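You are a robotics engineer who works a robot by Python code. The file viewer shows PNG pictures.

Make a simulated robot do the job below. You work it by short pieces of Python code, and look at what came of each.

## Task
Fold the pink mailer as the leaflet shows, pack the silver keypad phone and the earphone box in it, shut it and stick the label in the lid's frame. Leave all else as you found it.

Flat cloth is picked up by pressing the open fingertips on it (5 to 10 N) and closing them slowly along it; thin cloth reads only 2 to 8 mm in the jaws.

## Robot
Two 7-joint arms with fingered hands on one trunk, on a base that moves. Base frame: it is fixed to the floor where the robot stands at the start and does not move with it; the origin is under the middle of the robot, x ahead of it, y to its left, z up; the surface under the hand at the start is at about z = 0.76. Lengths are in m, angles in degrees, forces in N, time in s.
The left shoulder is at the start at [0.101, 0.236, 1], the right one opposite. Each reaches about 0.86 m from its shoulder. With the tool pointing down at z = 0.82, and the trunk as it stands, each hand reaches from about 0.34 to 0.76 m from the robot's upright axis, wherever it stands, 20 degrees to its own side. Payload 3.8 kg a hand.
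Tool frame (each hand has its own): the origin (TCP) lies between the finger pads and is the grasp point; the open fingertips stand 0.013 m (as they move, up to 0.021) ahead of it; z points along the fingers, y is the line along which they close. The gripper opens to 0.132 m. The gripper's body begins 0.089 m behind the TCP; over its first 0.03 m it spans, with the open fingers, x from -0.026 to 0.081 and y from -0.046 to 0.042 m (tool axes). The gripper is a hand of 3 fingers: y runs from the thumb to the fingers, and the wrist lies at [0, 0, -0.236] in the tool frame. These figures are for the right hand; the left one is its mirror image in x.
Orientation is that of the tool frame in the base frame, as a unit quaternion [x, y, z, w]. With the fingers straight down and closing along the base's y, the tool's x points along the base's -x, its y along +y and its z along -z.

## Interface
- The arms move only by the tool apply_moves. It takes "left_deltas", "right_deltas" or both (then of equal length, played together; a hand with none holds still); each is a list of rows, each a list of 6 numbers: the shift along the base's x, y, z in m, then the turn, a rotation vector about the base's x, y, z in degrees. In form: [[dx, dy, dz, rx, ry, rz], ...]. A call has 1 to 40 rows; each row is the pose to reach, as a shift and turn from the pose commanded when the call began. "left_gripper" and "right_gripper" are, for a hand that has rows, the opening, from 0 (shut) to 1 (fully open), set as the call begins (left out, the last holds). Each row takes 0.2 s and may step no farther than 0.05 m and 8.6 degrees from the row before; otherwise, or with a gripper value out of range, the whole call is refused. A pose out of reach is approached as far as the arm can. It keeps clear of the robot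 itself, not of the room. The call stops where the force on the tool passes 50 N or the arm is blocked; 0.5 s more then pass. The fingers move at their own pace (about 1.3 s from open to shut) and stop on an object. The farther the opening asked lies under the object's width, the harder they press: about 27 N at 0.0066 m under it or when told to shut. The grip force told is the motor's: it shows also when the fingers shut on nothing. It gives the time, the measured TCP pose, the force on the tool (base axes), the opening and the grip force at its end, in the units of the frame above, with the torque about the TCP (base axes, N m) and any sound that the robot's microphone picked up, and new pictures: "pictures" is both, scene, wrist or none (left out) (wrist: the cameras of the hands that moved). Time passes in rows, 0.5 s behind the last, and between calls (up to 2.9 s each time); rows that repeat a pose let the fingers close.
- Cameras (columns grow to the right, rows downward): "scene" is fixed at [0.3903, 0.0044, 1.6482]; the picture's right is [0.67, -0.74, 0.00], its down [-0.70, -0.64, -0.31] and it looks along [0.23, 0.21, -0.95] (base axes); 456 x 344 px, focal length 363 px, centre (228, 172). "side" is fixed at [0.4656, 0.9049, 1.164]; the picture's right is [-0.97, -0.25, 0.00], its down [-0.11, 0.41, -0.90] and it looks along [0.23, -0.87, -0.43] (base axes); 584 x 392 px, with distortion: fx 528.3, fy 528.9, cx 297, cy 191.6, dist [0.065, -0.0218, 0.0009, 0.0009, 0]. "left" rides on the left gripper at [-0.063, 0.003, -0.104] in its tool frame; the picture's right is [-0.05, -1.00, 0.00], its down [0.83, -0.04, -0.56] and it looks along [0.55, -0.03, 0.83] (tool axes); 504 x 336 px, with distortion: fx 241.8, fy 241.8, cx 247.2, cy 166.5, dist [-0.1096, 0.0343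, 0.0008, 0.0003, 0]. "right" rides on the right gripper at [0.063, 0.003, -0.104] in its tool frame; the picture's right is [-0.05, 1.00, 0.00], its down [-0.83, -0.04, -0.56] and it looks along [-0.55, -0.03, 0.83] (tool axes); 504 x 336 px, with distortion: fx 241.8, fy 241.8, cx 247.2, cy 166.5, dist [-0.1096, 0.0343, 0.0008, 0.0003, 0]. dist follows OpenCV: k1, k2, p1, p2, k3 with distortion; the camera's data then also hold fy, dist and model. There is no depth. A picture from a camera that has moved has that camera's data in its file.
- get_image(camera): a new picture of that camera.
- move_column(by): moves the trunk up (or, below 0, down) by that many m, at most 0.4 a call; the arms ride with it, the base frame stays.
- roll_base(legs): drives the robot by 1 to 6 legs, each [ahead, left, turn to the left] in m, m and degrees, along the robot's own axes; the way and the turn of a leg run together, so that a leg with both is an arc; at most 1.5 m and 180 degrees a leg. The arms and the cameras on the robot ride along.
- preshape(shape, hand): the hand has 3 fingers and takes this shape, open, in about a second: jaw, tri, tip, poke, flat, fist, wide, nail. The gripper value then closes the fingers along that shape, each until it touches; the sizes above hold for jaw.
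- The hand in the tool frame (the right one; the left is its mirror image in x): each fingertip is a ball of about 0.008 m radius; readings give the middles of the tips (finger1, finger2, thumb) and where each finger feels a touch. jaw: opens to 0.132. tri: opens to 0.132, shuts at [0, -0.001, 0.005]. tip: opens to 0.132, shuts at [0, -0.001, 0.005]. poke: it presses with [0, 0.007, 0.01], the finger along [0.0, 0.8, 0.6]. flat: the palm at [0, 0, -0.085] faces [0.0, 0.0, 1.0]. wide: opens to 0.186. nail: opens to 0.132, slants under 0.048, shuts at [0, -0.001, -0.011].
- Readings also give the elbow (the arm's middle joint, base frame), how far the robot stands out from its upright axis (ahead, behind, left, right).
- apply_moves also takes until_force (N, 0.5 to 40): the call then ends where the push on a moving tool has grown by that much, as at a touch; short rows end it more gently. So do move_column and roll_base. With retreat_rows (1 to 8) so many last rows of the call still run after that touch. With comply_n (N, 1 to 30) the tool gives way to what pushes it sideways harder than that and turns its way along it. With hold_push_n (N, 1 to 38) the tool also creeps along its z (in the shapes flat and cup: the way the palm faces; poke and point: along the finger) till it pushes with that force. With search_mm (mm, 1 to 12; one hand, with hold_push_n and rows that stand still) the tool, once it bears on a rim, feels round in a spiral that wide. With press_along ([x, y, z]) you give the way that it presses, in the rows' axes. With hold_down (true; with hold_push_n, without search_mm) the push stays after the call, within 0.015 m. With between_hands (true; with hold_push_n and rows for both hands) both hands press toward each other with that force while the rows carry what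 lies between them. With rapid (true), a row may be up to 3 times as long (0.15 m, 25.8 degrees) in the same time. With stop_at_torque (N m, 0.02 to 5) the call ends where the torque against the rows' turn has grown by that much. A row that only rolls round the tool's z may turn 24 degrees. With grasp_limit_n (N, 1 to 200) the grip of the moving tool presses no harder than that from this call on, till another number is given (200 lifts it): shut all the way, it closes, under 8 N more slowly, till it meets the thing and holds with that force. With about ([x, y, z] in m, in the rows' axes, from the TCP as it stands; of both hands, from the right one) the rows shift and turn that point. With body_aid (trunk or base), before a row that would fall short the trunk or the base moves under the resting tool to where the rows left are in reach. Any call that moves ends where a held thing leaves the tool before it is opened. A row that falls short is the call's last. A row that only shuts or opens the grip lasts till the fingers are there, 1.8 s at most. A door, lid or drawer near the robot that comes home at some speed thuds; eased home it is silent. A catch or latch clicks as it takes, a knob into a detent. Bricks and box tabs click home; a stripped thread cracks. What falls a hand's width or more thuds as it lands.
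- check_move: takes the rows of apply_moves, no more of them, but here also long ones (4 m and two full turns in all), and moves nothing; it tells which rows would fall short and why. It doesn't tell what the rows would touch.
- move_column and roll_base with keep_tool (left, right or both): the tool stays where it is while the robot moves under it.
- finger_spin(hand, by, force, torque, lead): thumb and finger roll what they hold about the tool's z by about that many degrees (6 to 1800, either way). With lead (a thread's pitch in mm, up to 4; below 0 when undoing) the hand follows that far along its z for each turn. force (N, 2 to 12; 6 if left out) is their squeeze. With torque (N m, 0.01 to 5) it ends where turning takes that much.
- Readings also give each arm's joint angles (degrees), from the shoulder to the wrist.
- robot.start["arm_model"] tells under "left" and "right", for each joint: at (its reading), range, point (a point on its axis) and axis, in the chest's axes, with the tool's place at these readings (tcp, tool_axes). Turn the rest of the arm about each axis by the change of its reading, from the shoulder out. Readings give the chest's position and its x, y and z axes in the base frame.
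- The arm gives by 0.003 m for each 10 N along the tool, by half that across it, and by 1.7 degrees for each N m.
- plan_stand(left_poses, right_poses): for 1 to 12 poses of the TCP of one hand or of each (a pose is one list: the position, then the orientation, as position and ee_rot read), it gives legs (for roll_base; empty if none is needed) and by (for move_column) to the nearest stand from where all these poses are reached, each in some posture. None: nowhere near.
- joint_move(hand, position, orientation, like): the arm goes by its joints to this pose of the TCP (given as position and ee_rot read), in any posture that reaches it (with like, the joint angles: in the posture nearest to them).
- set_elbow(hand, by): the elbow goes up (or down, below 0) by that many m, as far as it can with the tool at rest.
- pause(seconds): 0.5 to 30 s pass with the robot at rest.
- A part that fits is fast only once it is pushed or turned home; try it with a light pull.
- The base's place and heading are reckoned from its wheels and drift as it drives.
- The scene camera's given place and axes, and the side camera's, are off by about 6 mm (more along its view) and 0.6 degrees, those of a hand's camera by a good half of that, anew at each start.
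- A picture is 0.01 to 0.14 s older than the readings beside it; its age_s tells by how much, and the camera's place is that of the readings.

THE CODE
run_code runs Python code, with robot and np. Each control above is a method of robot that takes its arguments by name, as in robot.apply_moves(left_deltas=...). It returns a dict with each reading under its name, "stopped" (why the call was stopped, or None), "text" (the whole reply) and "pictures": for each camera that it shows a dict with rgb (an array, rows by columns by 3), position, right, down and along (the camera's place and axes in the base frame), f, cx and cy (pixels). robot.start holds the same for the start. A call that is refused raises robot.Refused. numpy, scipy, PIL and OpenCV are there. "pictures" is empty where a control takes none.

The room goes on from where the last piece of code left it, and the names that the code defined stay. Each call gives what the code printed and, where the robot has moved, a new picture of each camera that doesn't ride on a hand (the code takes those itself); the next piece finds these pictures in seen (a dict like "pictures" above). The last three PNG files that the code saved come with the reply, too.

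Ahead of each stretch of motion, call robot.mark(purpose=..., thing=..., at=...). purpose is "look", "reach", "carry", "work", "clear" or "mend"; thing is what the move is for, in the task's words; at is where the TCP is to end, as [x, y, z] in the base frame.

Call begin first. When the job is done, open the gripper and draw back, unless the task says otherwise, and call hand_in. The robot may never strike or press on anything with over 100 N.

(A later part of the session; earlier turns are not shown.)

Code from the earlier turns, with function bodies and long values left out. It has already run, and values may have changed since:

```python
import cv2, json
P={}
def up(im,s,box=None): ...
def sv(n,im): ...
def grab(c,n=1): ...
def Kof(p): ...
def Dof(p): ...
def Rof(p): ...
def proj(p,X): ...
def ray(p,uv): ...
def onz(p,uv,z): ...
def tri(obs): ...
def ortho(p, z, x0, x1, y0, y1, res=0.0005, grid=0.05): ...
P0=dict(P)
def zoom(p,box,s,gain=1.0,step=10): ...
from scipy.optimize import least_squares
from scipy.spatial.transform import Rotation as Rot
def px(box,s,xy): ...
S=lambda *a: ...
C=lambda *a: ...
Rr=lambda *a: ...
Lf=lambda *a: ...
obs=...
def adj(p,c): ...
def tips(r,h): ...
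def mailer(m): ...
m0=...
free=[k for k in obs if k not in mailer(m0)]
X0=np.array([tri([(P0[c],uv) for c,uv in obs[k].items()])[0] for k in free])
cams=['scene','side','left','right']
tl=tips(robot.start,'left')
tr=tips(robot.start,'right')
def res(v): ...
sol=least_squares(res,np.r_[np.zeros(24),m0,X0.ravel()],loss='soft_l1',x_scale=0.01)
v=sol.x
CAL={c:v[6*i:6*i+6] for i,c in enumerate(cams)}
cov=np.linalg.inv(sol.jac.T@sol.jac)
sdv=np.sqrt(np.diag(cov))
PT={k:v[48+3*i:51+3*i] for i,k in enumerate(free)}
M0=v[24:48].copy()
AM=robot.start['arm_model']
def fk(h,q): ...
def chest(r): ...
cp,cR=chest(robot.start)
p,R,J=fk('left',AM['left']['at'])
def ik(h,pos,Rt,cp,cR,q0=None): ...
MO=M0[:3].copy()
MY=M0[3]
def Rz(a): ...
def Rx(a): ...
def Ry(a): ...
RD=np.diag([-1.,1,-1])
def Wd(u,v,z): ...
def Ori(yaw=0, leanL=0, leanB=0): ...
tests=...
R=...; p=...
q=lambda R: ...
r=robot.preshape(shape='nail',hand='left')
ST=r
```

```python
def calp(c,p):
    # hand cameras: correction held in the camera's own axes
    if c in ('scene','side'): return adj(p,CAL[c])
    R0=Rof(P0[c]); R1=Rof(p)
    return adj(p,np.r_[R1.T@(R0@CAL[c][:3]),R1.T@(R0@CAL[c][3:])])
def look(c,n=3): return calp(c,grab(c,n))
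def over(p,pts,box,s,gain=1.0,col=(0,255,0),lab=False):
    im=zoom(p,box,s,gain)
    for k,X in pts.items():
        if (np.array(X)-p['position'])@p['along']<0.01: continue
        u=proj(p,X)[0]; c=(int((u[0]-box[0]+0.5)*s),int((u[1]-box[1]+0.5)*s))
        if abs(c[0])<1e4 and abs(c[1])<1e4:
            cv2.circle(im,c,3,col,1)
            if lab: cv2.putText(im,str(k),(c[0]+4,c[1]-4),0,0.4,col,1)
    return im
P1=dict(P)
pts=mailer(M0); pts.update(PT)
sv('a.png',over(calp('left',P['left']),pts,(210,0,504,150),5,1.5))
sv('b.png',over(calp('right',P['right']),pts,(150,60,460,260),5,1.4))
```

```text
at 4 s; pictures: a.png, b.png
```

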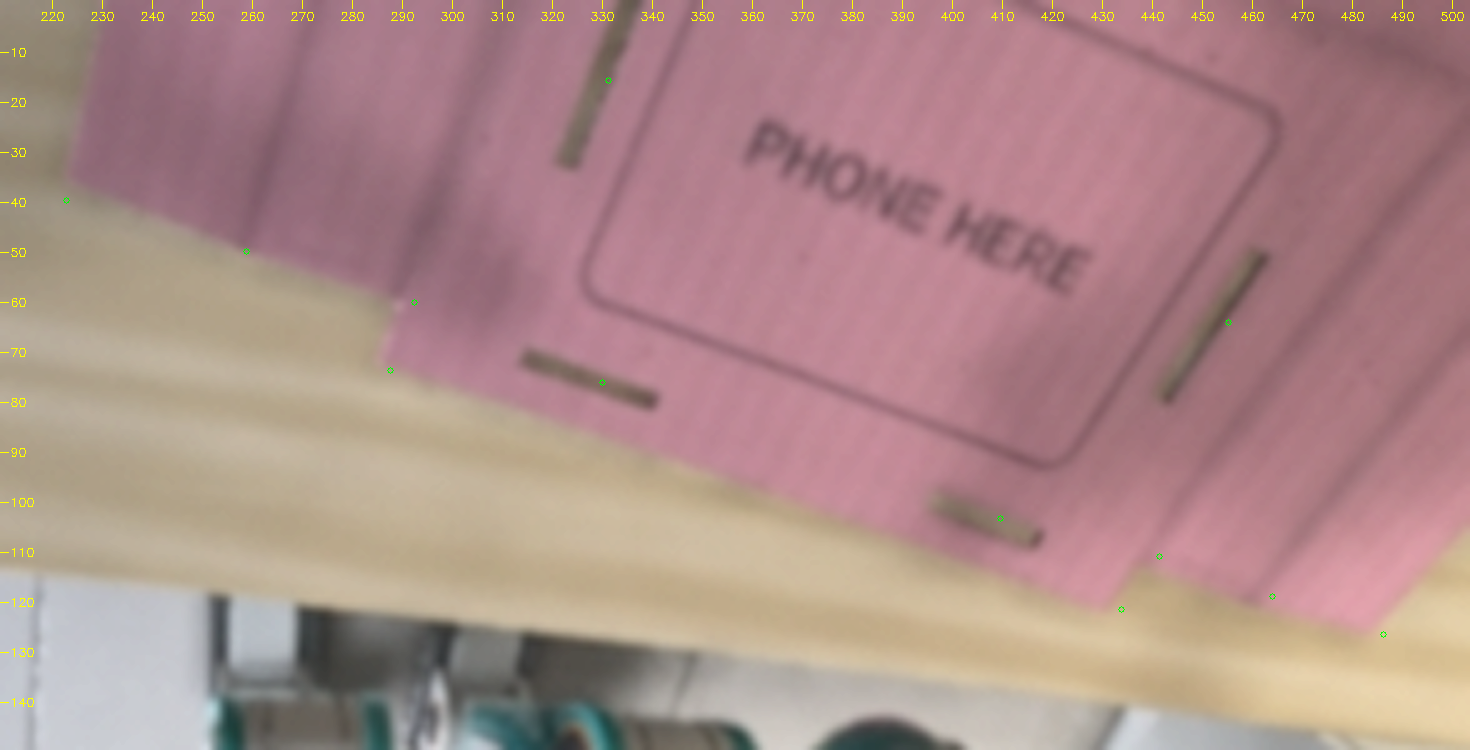

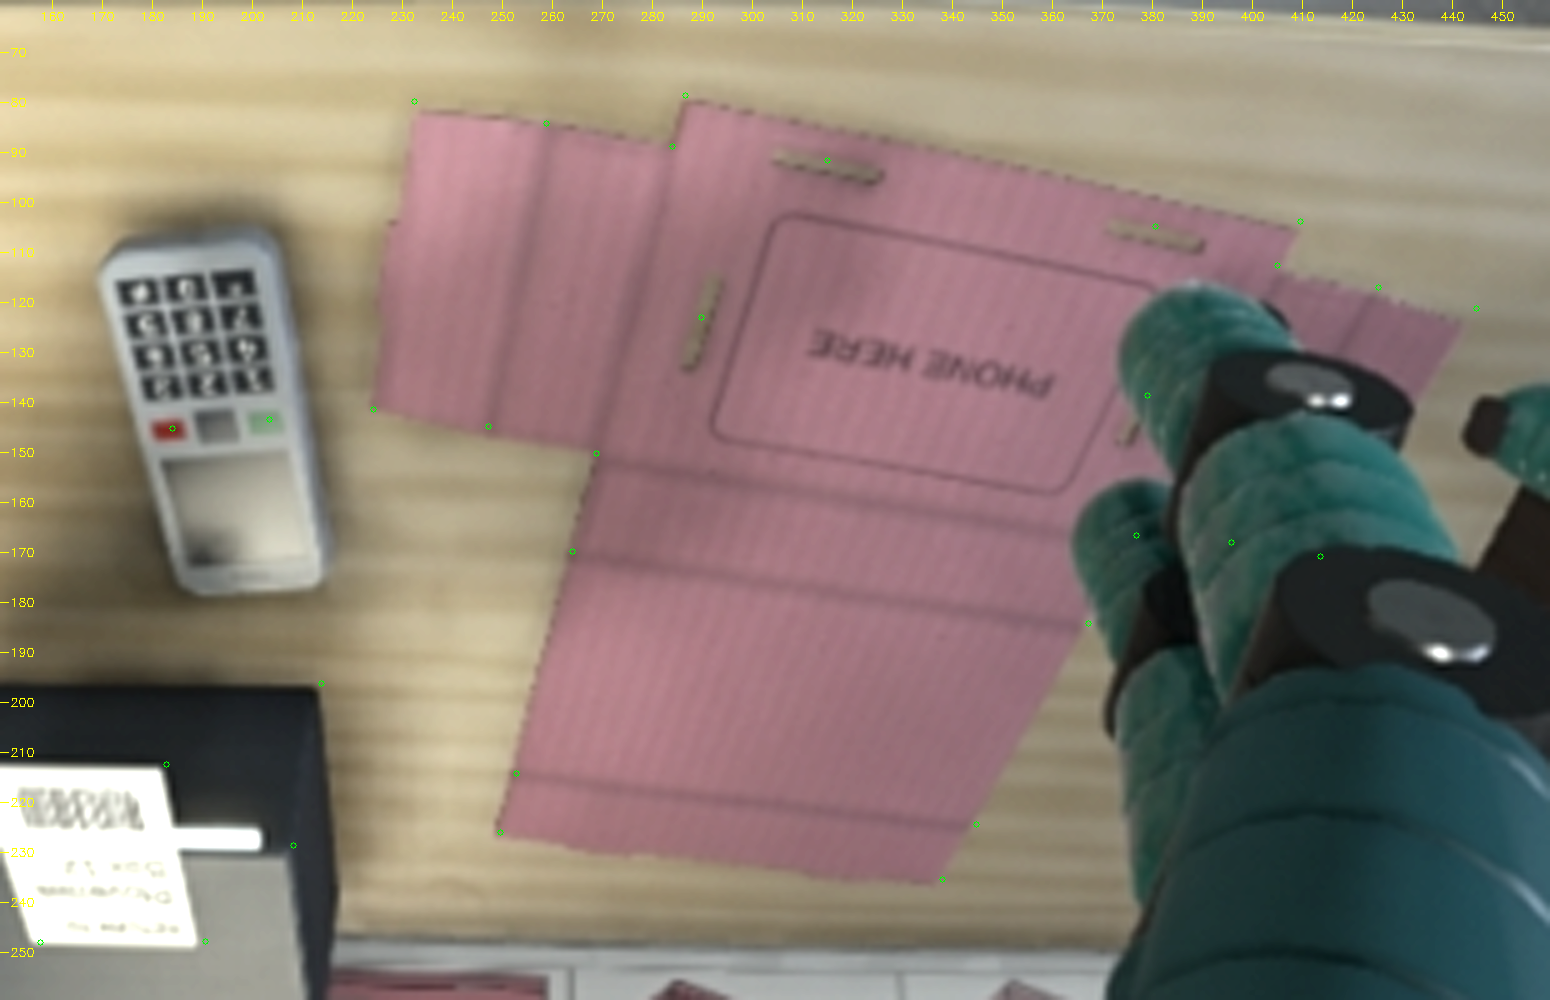

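```python
LOG=[]
def pose(h,r=None):
    r=r or ST; return np.array(r[h+'_position']),Rot.from_quat(r[h+'_ee_rot']).as_matrix()
def brief(r,hs=('left','right')):
    print('t',r['t'],'stopped:',r['stopped'])
    for h in hs:
        p,R=pose(h,r); Rm=Rz(np.degrees(MY)).T
        print(' ',h,'uvz',Rm@(p-MO),'F(uvz)',(Rm@np.array(r[h+'_wrist_force'])).round(1),'w',r[h+'_grip_width'],'gf',r[h+'_grasp_force'],'q',np.round(r[h+'_joint angles']))
        print('    tips uvz',((tips(r,h)-MO)@Rm.T).round(4).tolist())
    known=('t:','left_position','left_ee','left_wrist','left_torque','left_gr','left_shape','left_fingertips','left_joint','left_elbow','right_position','right_ee','right_wrist','right_torque','right_gr','right_shape','right_fingertips','right_joint','right_elbow','trunk travel','robot x','stands out','chest ')
    for l in r['text'].split('\n'):
        if not l.startswith(known): print('  >>',l)
def curve(p0,R0,wps,n=None,step=0.035,ang=7.5,ease=True,smooth=True):
    from scipy.interpolate import PchipInterpolator
    from scipy.spatial.transform import Slerp
    ps=np.array([p0]+[w[0] for w in wps]); Rs=Rot.from_matrix([R0]+[w[1] for w in wps])
    L=[max(np.linalg.norm(ps[i+1]-ps[i])/step,np.degrees((Rs[i+1]*Rs[i].inv()).magnitude())/ang,1e-3) for i in range(len(wps))]
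    s=np.r_[0,np.cumsum(L)]
    need=int(np.ceil(s[-1]*(1.15 if ease else 1)))+(1 if ease else 0)
    if n=='count': return need
    n=n or need
    t=np.arange(1,n+1)/n
    if ease:
        tt=np.linspace(0,1,400); vv=np.minimum(1,np.minimum(tt/0.1+0.2,(1-tt)/0.18+0.1)); cc=np.r_[0,np.cumsum(vv[1:]+vv[:-1])]; t=np.interp(t,tt,cc/cc[-1])
    t=np.clip(t*s[-1],0,s[-1])
    pp=PchipInterpolator(s,ps)(t) if smooth else np.stack([np.interp(t,s,ps[:,k]) for k in range(3)],1)
    RR=Slerp(s,Rs)(t)
    return [list(pp[i]-p0)+list(np.degrees(Rot.from_matrix(RR[i].as_matrix()@R0.T).as_rotvec())) for i in range(n)]
def go(left=None,right=None,n=None,step=0.035,ang=7.5,ease=True,smooth=True,tail=0,dry=False,quiet=False,**kw):
    global ST
    hs={h:w for h,w in (('left',left),('right',right)) if w is not None}
    n=n or max(curve(*pose(h),w,'count',step,ang,ease) for h,w in hs.items())
    a={}
    for h,w in hs.items():
        rows=curve(*pose(h),w,n,step,ang,ease,smooth); a[h+'_deltas']=[[float(x) for x in q] for q in rows+[rows[-1]]*tail]
    if dry:
        r=robot.check_move(**a); print(n,r['text']); return r
    r=robot.apply_moves(**a,**kw); ST=r; LOG.append(r)
    if not quiet: brief(r)
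    return r
def mv(**kw):
    global ST
    r=robot.apply_moves(**kw); ST=r; LOG.append(r); brief(r); return r
def mark(p,t,at): robot.mark(purpose=p,thing=t,at=[float(round(x,3)) for x in at])
Lw=[(Wd(-0.048,0.142,0.04),Ori(0,8))]
Rw=[(Wd(-0.048,-0.025,0.03),Ori(0,-25))]
go(left=Lw,right=Rw,dry=True)
mark('reach','pink mailer',Rw[-1][0])
go(left=Lw,right=Rw,left_gripper=0.30,right_gripper=0.0,grasp_limit_n=20)
for c in ['left','right']: P[c]=look(c)
sv('a.png',up(np.clip(P['left']['rgb']*1.3,0,255).astype(np.uint8),3)); sv('b.png',up(np.clip(P['right']['rgb']*1.3,0,255).astype(np.uint8),3))
```

```text
9 every row is in reach
left fingertips at the last pose, as now bent (base frame): [[0.57, 0.47, 0.784], [0.546, 0.475, 0.784], [0.526, 0.329, 0.805]]
right fingertips at the last pose, as now bent (base frame): [[0.511, 0.309, 0.817], [0.534, 0.303, 0.817], [0.493, 0.174, 0.754]]
t 6.7 stopped: None
  left uvz [-0.0494  0.1428  0.0394] F(uvz) [-0.1  0.5 -1.1] w 0.0399 gf 0.0 q [ 94.  71. -48. 113. -86.  95. -38.]
    tips uvz [[-0.0377, 0.1727, 0.0468], [-0.0616, 0.1724, 0.0469], [-0.0489, 0.1158, 0.0549]]
  right uvz [-0.0464 -0.0263  0.0347] F(uvz) [ 0.8 -2.3 10.3] w 0.0657 gf 0.0 q [102.  52. -59. 120.  81. -77.  12.]
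    tips uvz [[-0.0584, 0.0121, 0.045], [-0.034, 0.0117, 0.0449], [-0.046, -0.0649, 0.0127]]
  >> right_touch: [-, -, [0.0007, -0.0489, 0.0134]]
  >> left joints allow a turn about the tool's z of: [130.0, -210.0]
  >> right joints allow a turn about the tool's z of: [160.0, -180.0]
at 7 s; pictures: scene, side, a.png, b.png
```

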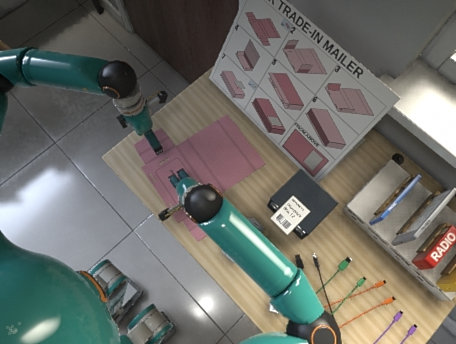

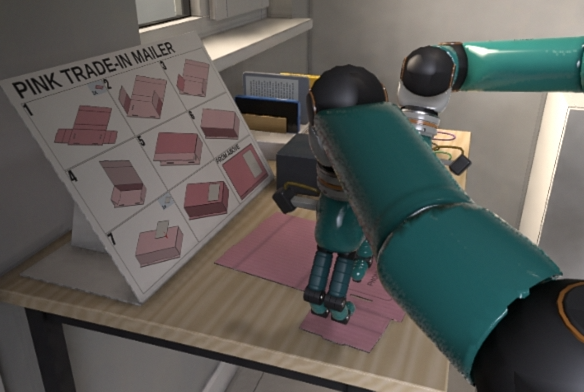

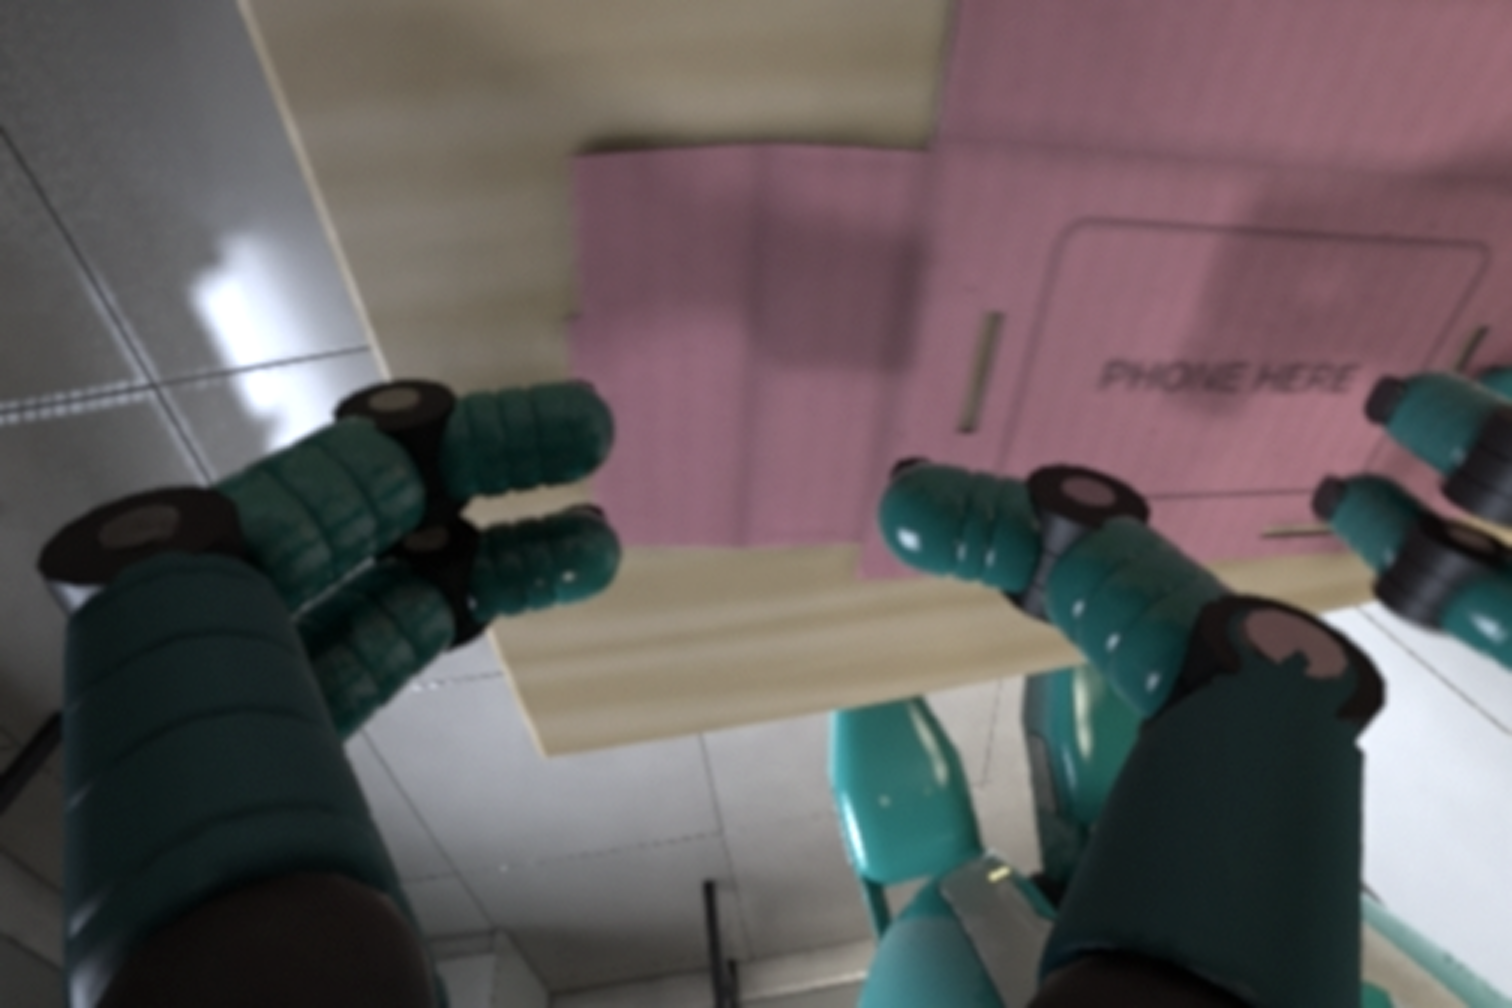

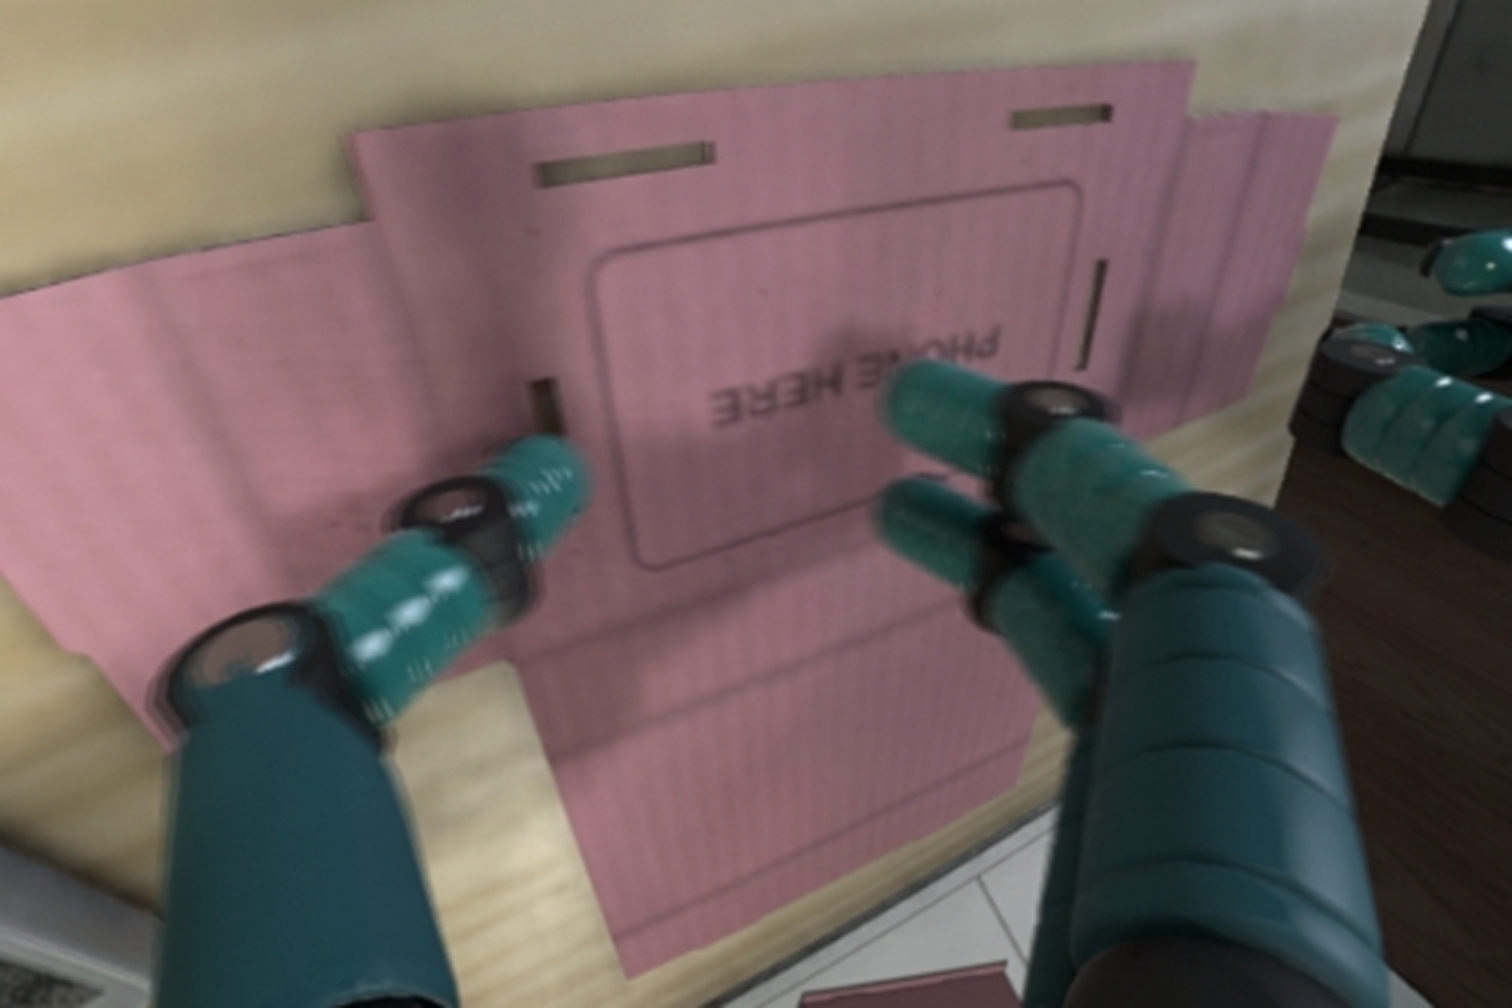

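```python
r=robot.get_image(camera='left'); print(r['text'])
def now():
    global ST
    r=robot.get_image(camera='scene')
    if 'left_position' in r: ST=r
    return r
now(); brief(ST)
for c in P: P[c]=look(c)
sv('a.png',zoom(P['left'],(130,0,504,260),4,1.4)); sv('b.png',zoom(P['right'],(0,0,504,336),3,1.3)); sv('c.png',zoom(P['side'],(200,190,430,370),6,1.5))
```

```text
taken
t 6.7 stopped: None
  left uvz [-0.0494  0.1428  0.0394] F(uvz) [-0.1  0.5 -1.1] w 0.0399 gf 0.0 q [ 94.  71. -48. 113. -86.  95. -38.]
    tips uvz [[-0.0377, 0.1727, 0.0468], [-0.0616, 0.1724, 0.0469], [-0.0489, 0.1158, 0.0549]]
  right uvz [-0.0464 -0.0263  0.0347] F(uvz) [ 0.8 -2.3 10.3] w 0.0657 gf 0.0 q [102.  52. -59. 120.  81. -77.  12.]
    tips uvz [[-0.0584, 0.0121, 0.045], [-0.034, 0.0117, 0.0449], [-0.046, -0.0649, 0.0127]]
  >> right_touch: [-, -, [0.0007, -0.0489, 0.0134]]
  >> left joints allow a turn about the tool's z of: [130.0, -210.0]
  >> right joints allow a turn about the tool's z of: [160.0, -180.0]
at 9 s; pictures: a.png, b.png, c.png
```

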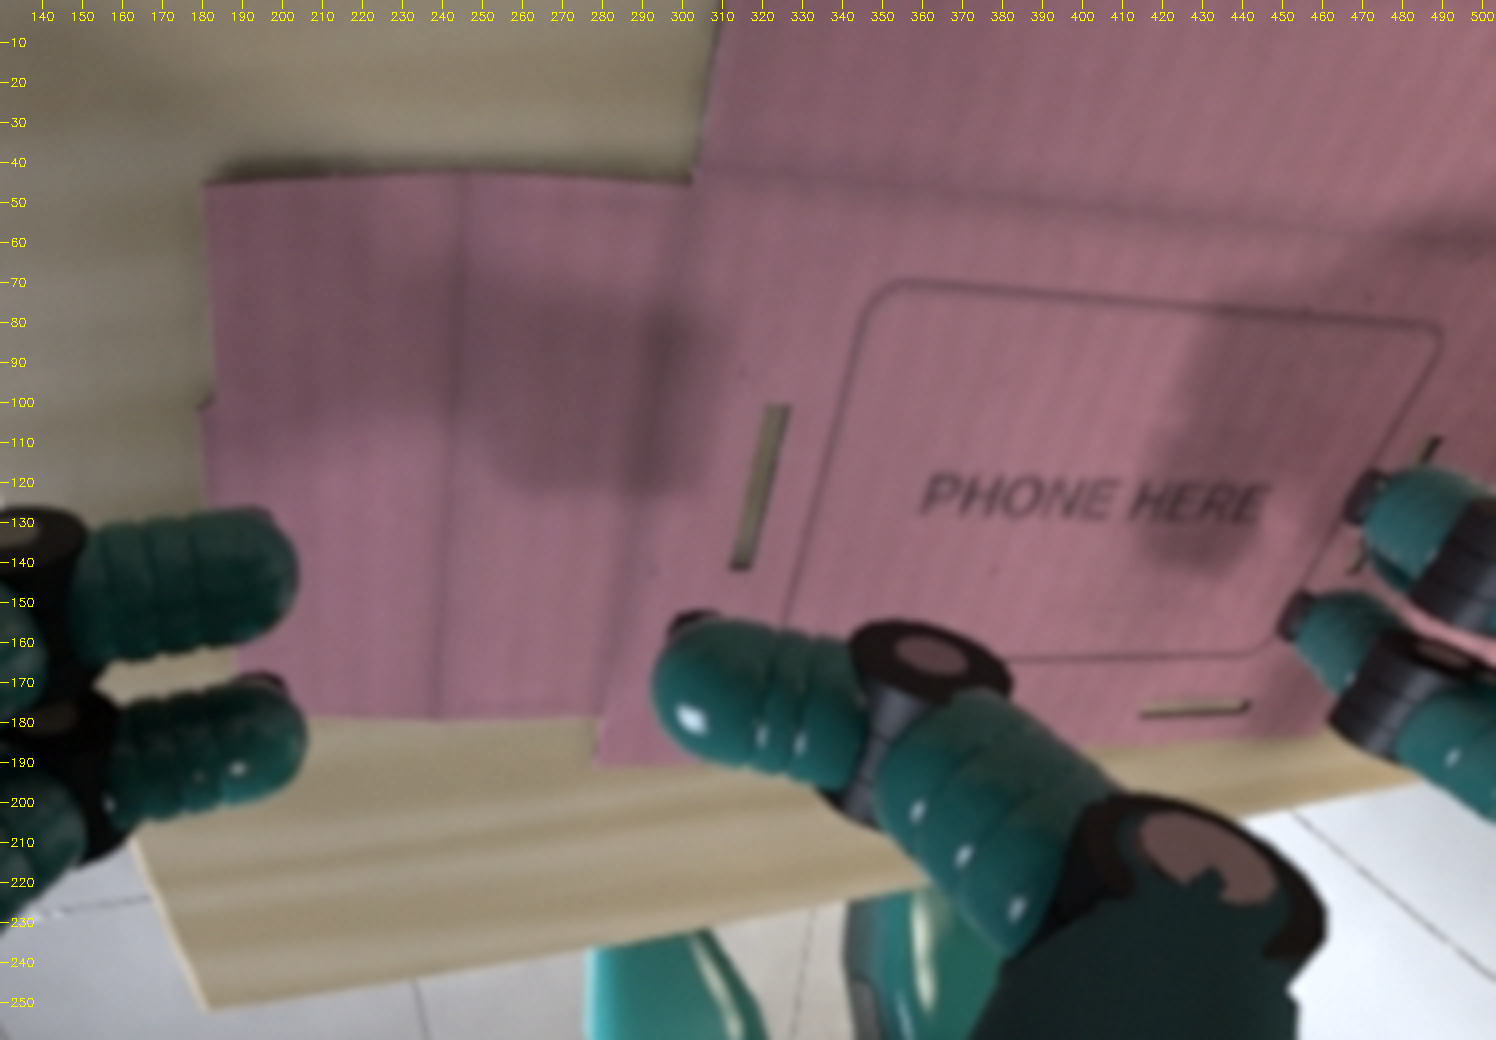

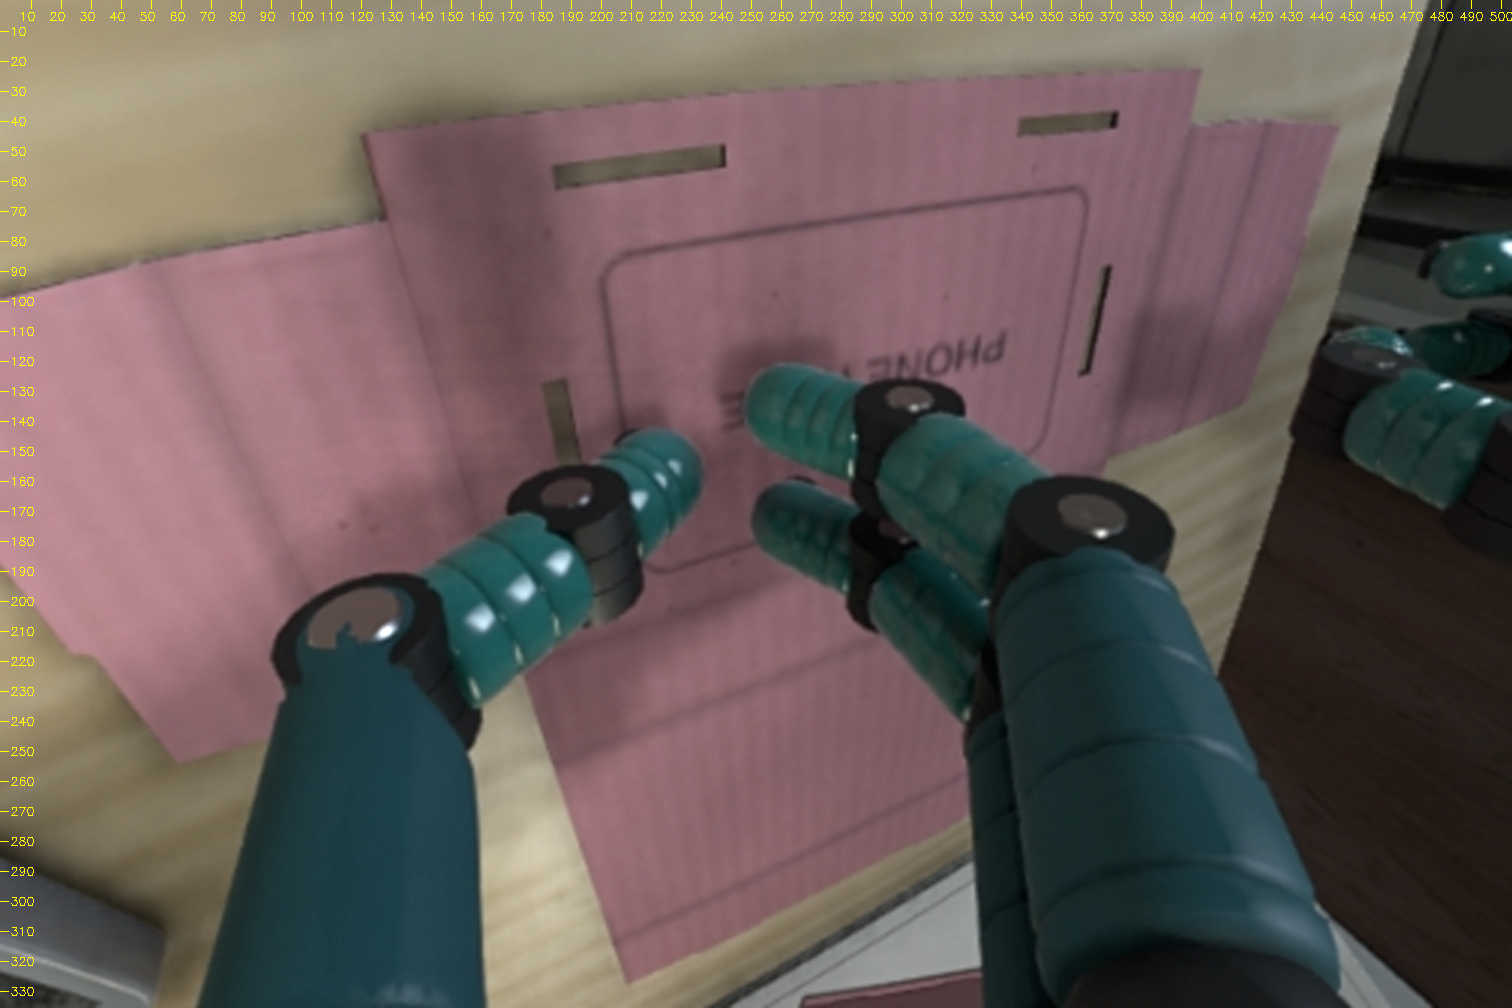

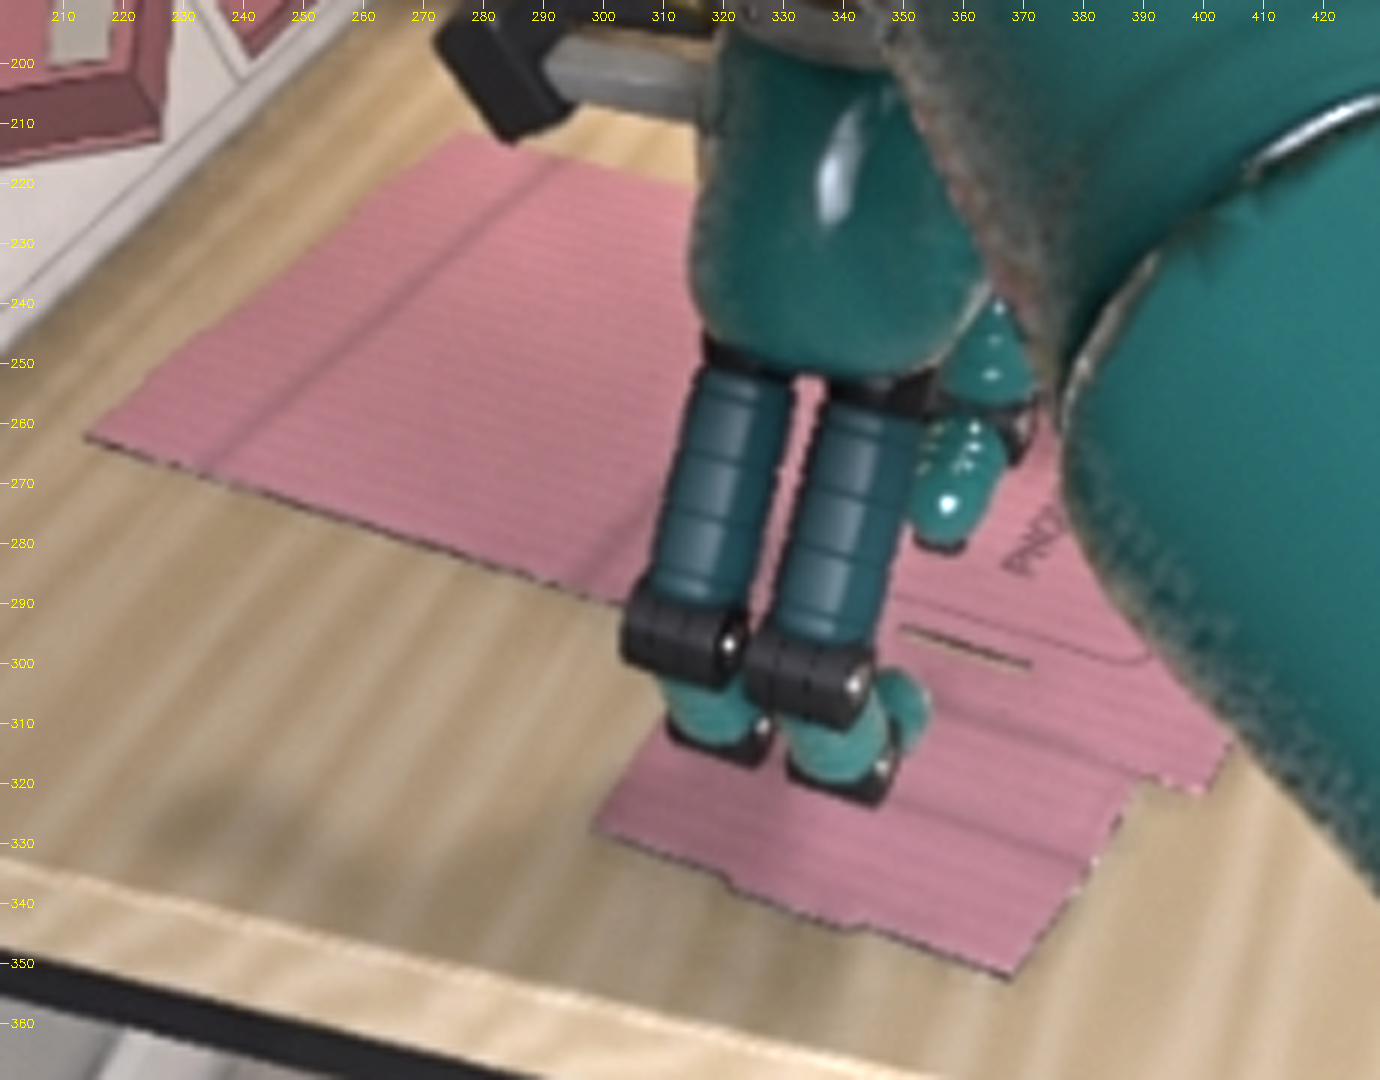

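```python
ST=robot.pause(seconds=0.5); brief(ST)
RAW2={c:grab(c,3) for c in cams}; ST2=ST
L2=lambda *a:px((130,0),4,a); R2=lambda *a:px((0,0),3,a); S2=lambda *a:px((200,190),6,a)
L1=lambda *a:px((210,0),5,a); R1=lambda *a:px((150,60),5,a)
names='W,D,lip,h1,h2,hb,Ld,hf,si,su,sl,fu,fv,fl,ub,tap'.split(',')
def blank(g,po,ang={}):
    W,D,lip,h1,h2,hb,Ld,hf,si,su,sl,fu,fv,fl,ub,tap=g; pts={}
    a1,a2,a3=np.radians(ang.get('B',(0,0,0)))
    for s,n in [(1,'L'),(-1,'R')]:
        b1,b2=np.radians(ang.get(n,(0,0)))
        pts['c1'+n]=[0,s*W/2,0]; pts['B'+n]=[-D-lip,s*W/2,0]; pts[n+'bF']=[-D,s*W/2,0]; pts[n+'bB']=[-ub,s*W/2,0]
        v1=W/2+h1*np.cos(b1); z1=h1*np.sin(b1); v2=v1+h2*np.cos(b1+b2); z2=z1+h2*np.sin(b1+b2)
        pts[n+'mB']=[-ub,s*v1,z1];pts[n+'mF']=[-D,s*v1,z1];pts[n+'oB']=[-ub-tap,s*v2,z2];pts[n+'oF']=[-D+tap,s*v2,z2]
        u=hb*np.cos(a1);w=hb*np.sin(a1);pts['c2'+n]=[u,s*W/2,w]
        u+=Ld*np.cos(a1+a2);w+=Ld*np.sin(a1+a2);pts['c3'+n]=[u,s*W/2,w]
        u+=hf*np.cos(a1+a2+a3);w+=hf*np.sin(a1+a2+a3);pts['F'+n]=[u,s*W/2,w]
        pts['s'+n]=[-su,s*(W/2-si),0]; pts['s'+n+'b']=[-su+sl/2,s*(W/2-si),0]; pts['s'+n+'f']=[-su-sl/2,s*(W/2-si),0]
        pts['sF'+n]=[-fu,s*fv,0]; pts['sF'+n+'o']=[-fu,s*(fv+fl/2),0]; pts['sF'+n+'i']=[-fu,s*(fv-fl/2),0]
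    R=Rz(np.degrees(po[3]))
    return {k:R@np.array(v)+po[:3] for k,v in pts.items()}
O1={'left':{'LoF':L1(68,179),'LmF':L1(246,252),'LbF':L1(398,296),'BL':L1(380,364),'BR':L1(1106,612),'RbF':L1(1146,562),'RmF':L1(1252,601),'RoF':L1(1370,636),'sLf':L1(567,169),'sRb':L1(1260,253),'sRf':L1(1163,403),'sFLo':L1(520,356),'sFLi':L1(659,402),'sFRo':L1(1041,540)},
 'right':{'RoF':R1(417,111),'RmF':R1(548,124),'RbF':R1(672,148),'BR':R1(686,100),'BL':R1(1298,229),'LbF':R1(1279,270),'LoF':R1(1464,317),'RoB':R1(372,409),'c1R':R1(598,458),'FR':R1(496,834),'FL':R1(939,886),'sRf':R1(715,278),'sRb':R1(692,373),'sFRo':R1(772,158),'sFRi':R1(883,178),'sFLi':R1(1105,228),'sFLo':R1(1205,246),'red':R1(168,430),'green':R1(265,422),'lNL':R1(163,768),'lFL':R1(198,946),'lFR':R1(32,942),'pbL':R1(317,687)}}
O2={'left':{'LoB':L2(203,185),'LmB':L2(465,172),'LbB':L2(692,185),'LmF':L2(436,721),'LbF':L2(600,716),'BL':L2(591,768),'sLb':L2(777,405),'sLf':L2(740,571),'sFRi':L2(1138,712),'sFRo':L2(1250,705)},
 'right':{'BR':R2(364,133),'RbF':R2(388,220),'BL':R2(1202,69),'LbF':R2(1193,124),'LmF':R2(1267,120),'LoF':R2(1339,125),'LoB':R2(1247,403),'RmF':R2(140,263),'RoB':R2(178,764),'FR':R2(628,984),'c3R':R2(614,945),'c2R':R2(559,766),'sFRo':R2(554,177),'sFRi':R2(725,155),'sFLi':R2(1017,128),'sFLo':R2(1118,118),'sLf':R2(1106,266),'sLb':R2(1084,375),'sRf':R2(554,381)},
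 'side':{'FL':S2(84,436),'FR':S2(460,130),'LoB':S2(591,824),'LoF':S2(1012,977),'BL':S2(1203,795),'LbF':S2(1138,778),'sLb':S2(901,627),'sLf':S2(1031,666)}}
O0={c:{k:o[c] for k,o in obs.items() if c in o} for c in cams}
def drift(p,d):
    q=dict(p); R=Rz(np.degrees(d[2])); c0=np.array([0.06,0.22,0])
    q['position']=R@(p['position']-c0)+c0+[d[0],d[1],0]
    for k in ['right','down','along']: q[k]=R@p[k]
    return q
def calh(c,p,cal):
    if c in ('scene','side'): return adj(p,cal)
    R0=Rof(P0[c]); R1_=Rof(p); return adj(p,np.r_[R1_.T@(R0@cal[:3]),R1_.T@(R0@cal[3:])])
g0=np.array([.177,.0927,.0133,.0332,.0341,.036,.0974,.0327,.0197,.0474,.03,.0962,.0477,.03,.002,.003])
def unpack(v): return {c:v[6*i:6*i+6] for i,c in enumerate(cams)},v[24:40],v[40:44],np.r_[v[44:46],v[42],v[46]],v[47:50],{k:v[50+3*i:53+3*i] for i,k in enumerate(free)}
def res2(v,show=False):
    cal,g,p0,p2,d,fr=unpack(v); r=[]
    A=blank(g,p0); A.update(fr); B=blank(g,p2)
    for O,PP,pts,ep in [(O0,P0,A,0),(O1,P1,A,1),(O2,RAW2,B,2)]:
        for c,o in O.items():
            p=calh(c,PP[c],cal[c])
            if ep==0 and c in('left','right'): p=drift(p,d)
            e=proj(p,[pts[k] for k in o])-np.array(list(o.values()))
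            if show: print(ep,c,{k:x.round(1).tolist() for k,x in zip(o,e) if np.abs(x).max()>1.2})
            r+=list(e.ravel()/(0.5 if ep<2 else 0.8))
    for i,c in enumerate(cams):
        f=1.2 if i<2 else 0.55
        r+=list(cal[c][:3]/(0.005*f))+list(cal[c][3:]/(np.radians(0.45)*f))
    r+=list(d/[0.003,0.003,0.004])+[(fr['pbL'][2]-p0[2]+0.002)/0.001,(fr['pbR'][2]-p0[2]+0.002)/0.001]
    return np.array(r)
v0=np.r_[np.concatenate([CAL[c] for c in cams]),g0,M0[:4],M0[0]+.005,M0[1]+.015,M0[3],0,0,0,np.concatenate([PT[k] for k in free])]
sol=least_squares(res2,v0,loss='soft_l1',x_scale=0.01); res2(sol.x,True)
cal,G,pA,pB,dr,PT=unpack(sol.x)
for c in cams: print(c,cal[c][:3],np.degrees(cal[c][3:]))
print(dict(zip(names,(G*1000).round(1)))); print(pA,pB,np.degrees(pB[3]),dr)
print(PT)
CAL=cal; MO=pB[:3].copy(); MY=pB[3]; brief(ST)
def balls(p,im,box,s,r=None):
    r=r or ST
    for h in ('left','right'):
        for X in tips(r,h):
            dd=(X-p['position'])@p['along']
            if dd<0.02: continue
            u=proj(p,X)[0]
            if np.abs(u).max()<2000: cv2.circle(im,(int((u[0]-box[0]+.5)*s),int((u[1]-box[1]+.5)*s)),int(0.008/dd*p['f']*s),(255,0,0),1)
    return im
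def show(c,name,box=None,s=3,gain=1.3,ang={},pts=None,n=3,lab=False):
    p=look(c,n); P[c]=p; box=box or (0,0,p['rgb'].shape[1],p['rgb'].shape[0])
    im=over(p,blank(G,np.r_[MO,MY],ang) if pts is None else pts,box,s,gain,lab=lab); sv(name,balls(p,im,box,s))
show('left','a.png'); show('right','b.png'); show('side','c.png',(200,190,430,370),6)
```

```text
t 9.1 stopped: None
  left uvz [-0.0491  0.1429  0.0392] F(uvz) [-0.2  0.3  0.2] w 0.0399 gf 0.1 q [ 94.  71. -48. 113. -86.  95. -38.]
    tips uvz [[-0.0374, 0.1727, 0.0466], [-0.0613, 0.1724, 0.0467], [-0.0486, 0.1159, 0.0547]]
  right uvz [-0.0473 -0.0258  0.0304] F(uvz) [-0.5 -0.5 -0.1] w 0.0 gf 14.8 q [101.  52. -59. 121.  80. -76.  12.]
    tips uvz [[-0.0593, -0.0196, 0.0278], [-0.0349, -0.0193, 0.0277], [-0.0481, -0.0315, 0.024]]
  >> left_mean force: [0.07, 0.12, 0.14]
  >> right_mean force: [-0.21, 0.5, -0.03]
0 scene {'pbL': [0.1, 1.2]}
0 side {}
0 left {'RoF': [-1.8, 0.3]}
0 right {}
1 left {'LbF': [1.4, 0.7]}
1 right {}
2 left {}
2 right {'LbF': [-1.3, 0.9], 'RmF': [2.8, 0.1], 'c2R': [-2.5, 0.3]}
2 side {}
scene [ 0.0061 -0.0011  0.0019] [ 0.3306 -0.6881 -0.0083]
side [ 0.0088 -0.0016  0.0037] [-0.2116  0.1641  0.0414]
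left [-0.0008  0.0022  0.0002] [ 0.2434 -0.1177  0.0947]
right [-0.0026 -0.0001 -0.001 ] [0.392  0.0987 0.0632]
{'W': np.float64(177.7), 'D': np.float64(93.1), 'lip': np.float64(12.5), 'h1': np.float64(32.4), 'h2': np.float64(34.3), 'hb': np.float64(35.8), 'Ld': np.float64(97.0), 'hf': np.float64(32.2), 'si': np.float64(20.2), 'su': np.float64(47.4), 'sl': np.float64(29.7), 'fu': np.float64(96.0), 'fv': np.float64(47.9), 'fl': np.float64(30.3), 'ub': np.float64(1.6), 'tap': np.float64(2.6)}
[ 0.5589  0.254   0.7612 -0.2282] [ 0.5652  0.2724  0.7612 -0.2294] -13.144485110988493 [ 0.0003  0.0014 -0.003 ]
{'red': array([0.5153, 0.0473, 0.7746]), 'green': array([0.5147, 0.075 , 0.7742]), 'lNL': array([0.587 , 0.0438, 0.8345]), 'lNR': array([ 0.5845, -0.0094,  0.8342]), 'lFR': array([ 0.6616, -0.0142,  0.8343]), 'lFL': array([0.664 , 0.0385, 0.834 ]), 'e1': array([ 0.5012, -0.0555,  0.7766]), 'e2': array([ 0.5142, -0.0815,  0.7793]), 'e3': array([ 0.4521, -0.1138,  0.7784]), 'e4': array([ 0.439 , -0.0878,  0.7776]), 'pFL': array([0.7298, 0.0659, 0.832 ]), 'pFR': array([ 0.7236, -0.0488,  0.832 ]), 'pNL': array([0.6232, 0.0731, 0.8325]), 'pNR': array([ 0.6166, -0.0429,  0.8345]), 'pbL': array([0.6229, 0.0736, 0.761 ]), 'pbR': array([ 0.6156, -0.0431,  0.7603])}
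t 9.1 stopped: None
  left uvz [-0.052   0.1218  0.0376] F(uvz) [-0.2  0.3  0.2] w 0.0399 gf 0.1 q [ 94.  71. -48. 113. -86.  95. -38.]
    tips uvz [[-0.0405, 0.1517, 0.045], [-0.0644, 0.1513, 0.0451], [-0.0513, 0.0948, 0.0531]]
  right uvz [-0.0488 -0.0468  0.0288] F(uvz) [-0.5 -0.5 -0.1] w 0.0 gf 14.8 q [101.  52. -59. 121.  80. -76.  12.]
    tips uvz [[-0.0608, -0.0407, 0.0262], [-0.0364, -0.0403, 0.0261], [-0.0495, -0.0526, 0.0224]]
  >> left_mean force: [0.07, 0.12, 0.14]
  >> right_mean force: [-0.21, 0.5, -0.03]
at 9 s; pictures: scene, side, a.png, b.png, c.png
```

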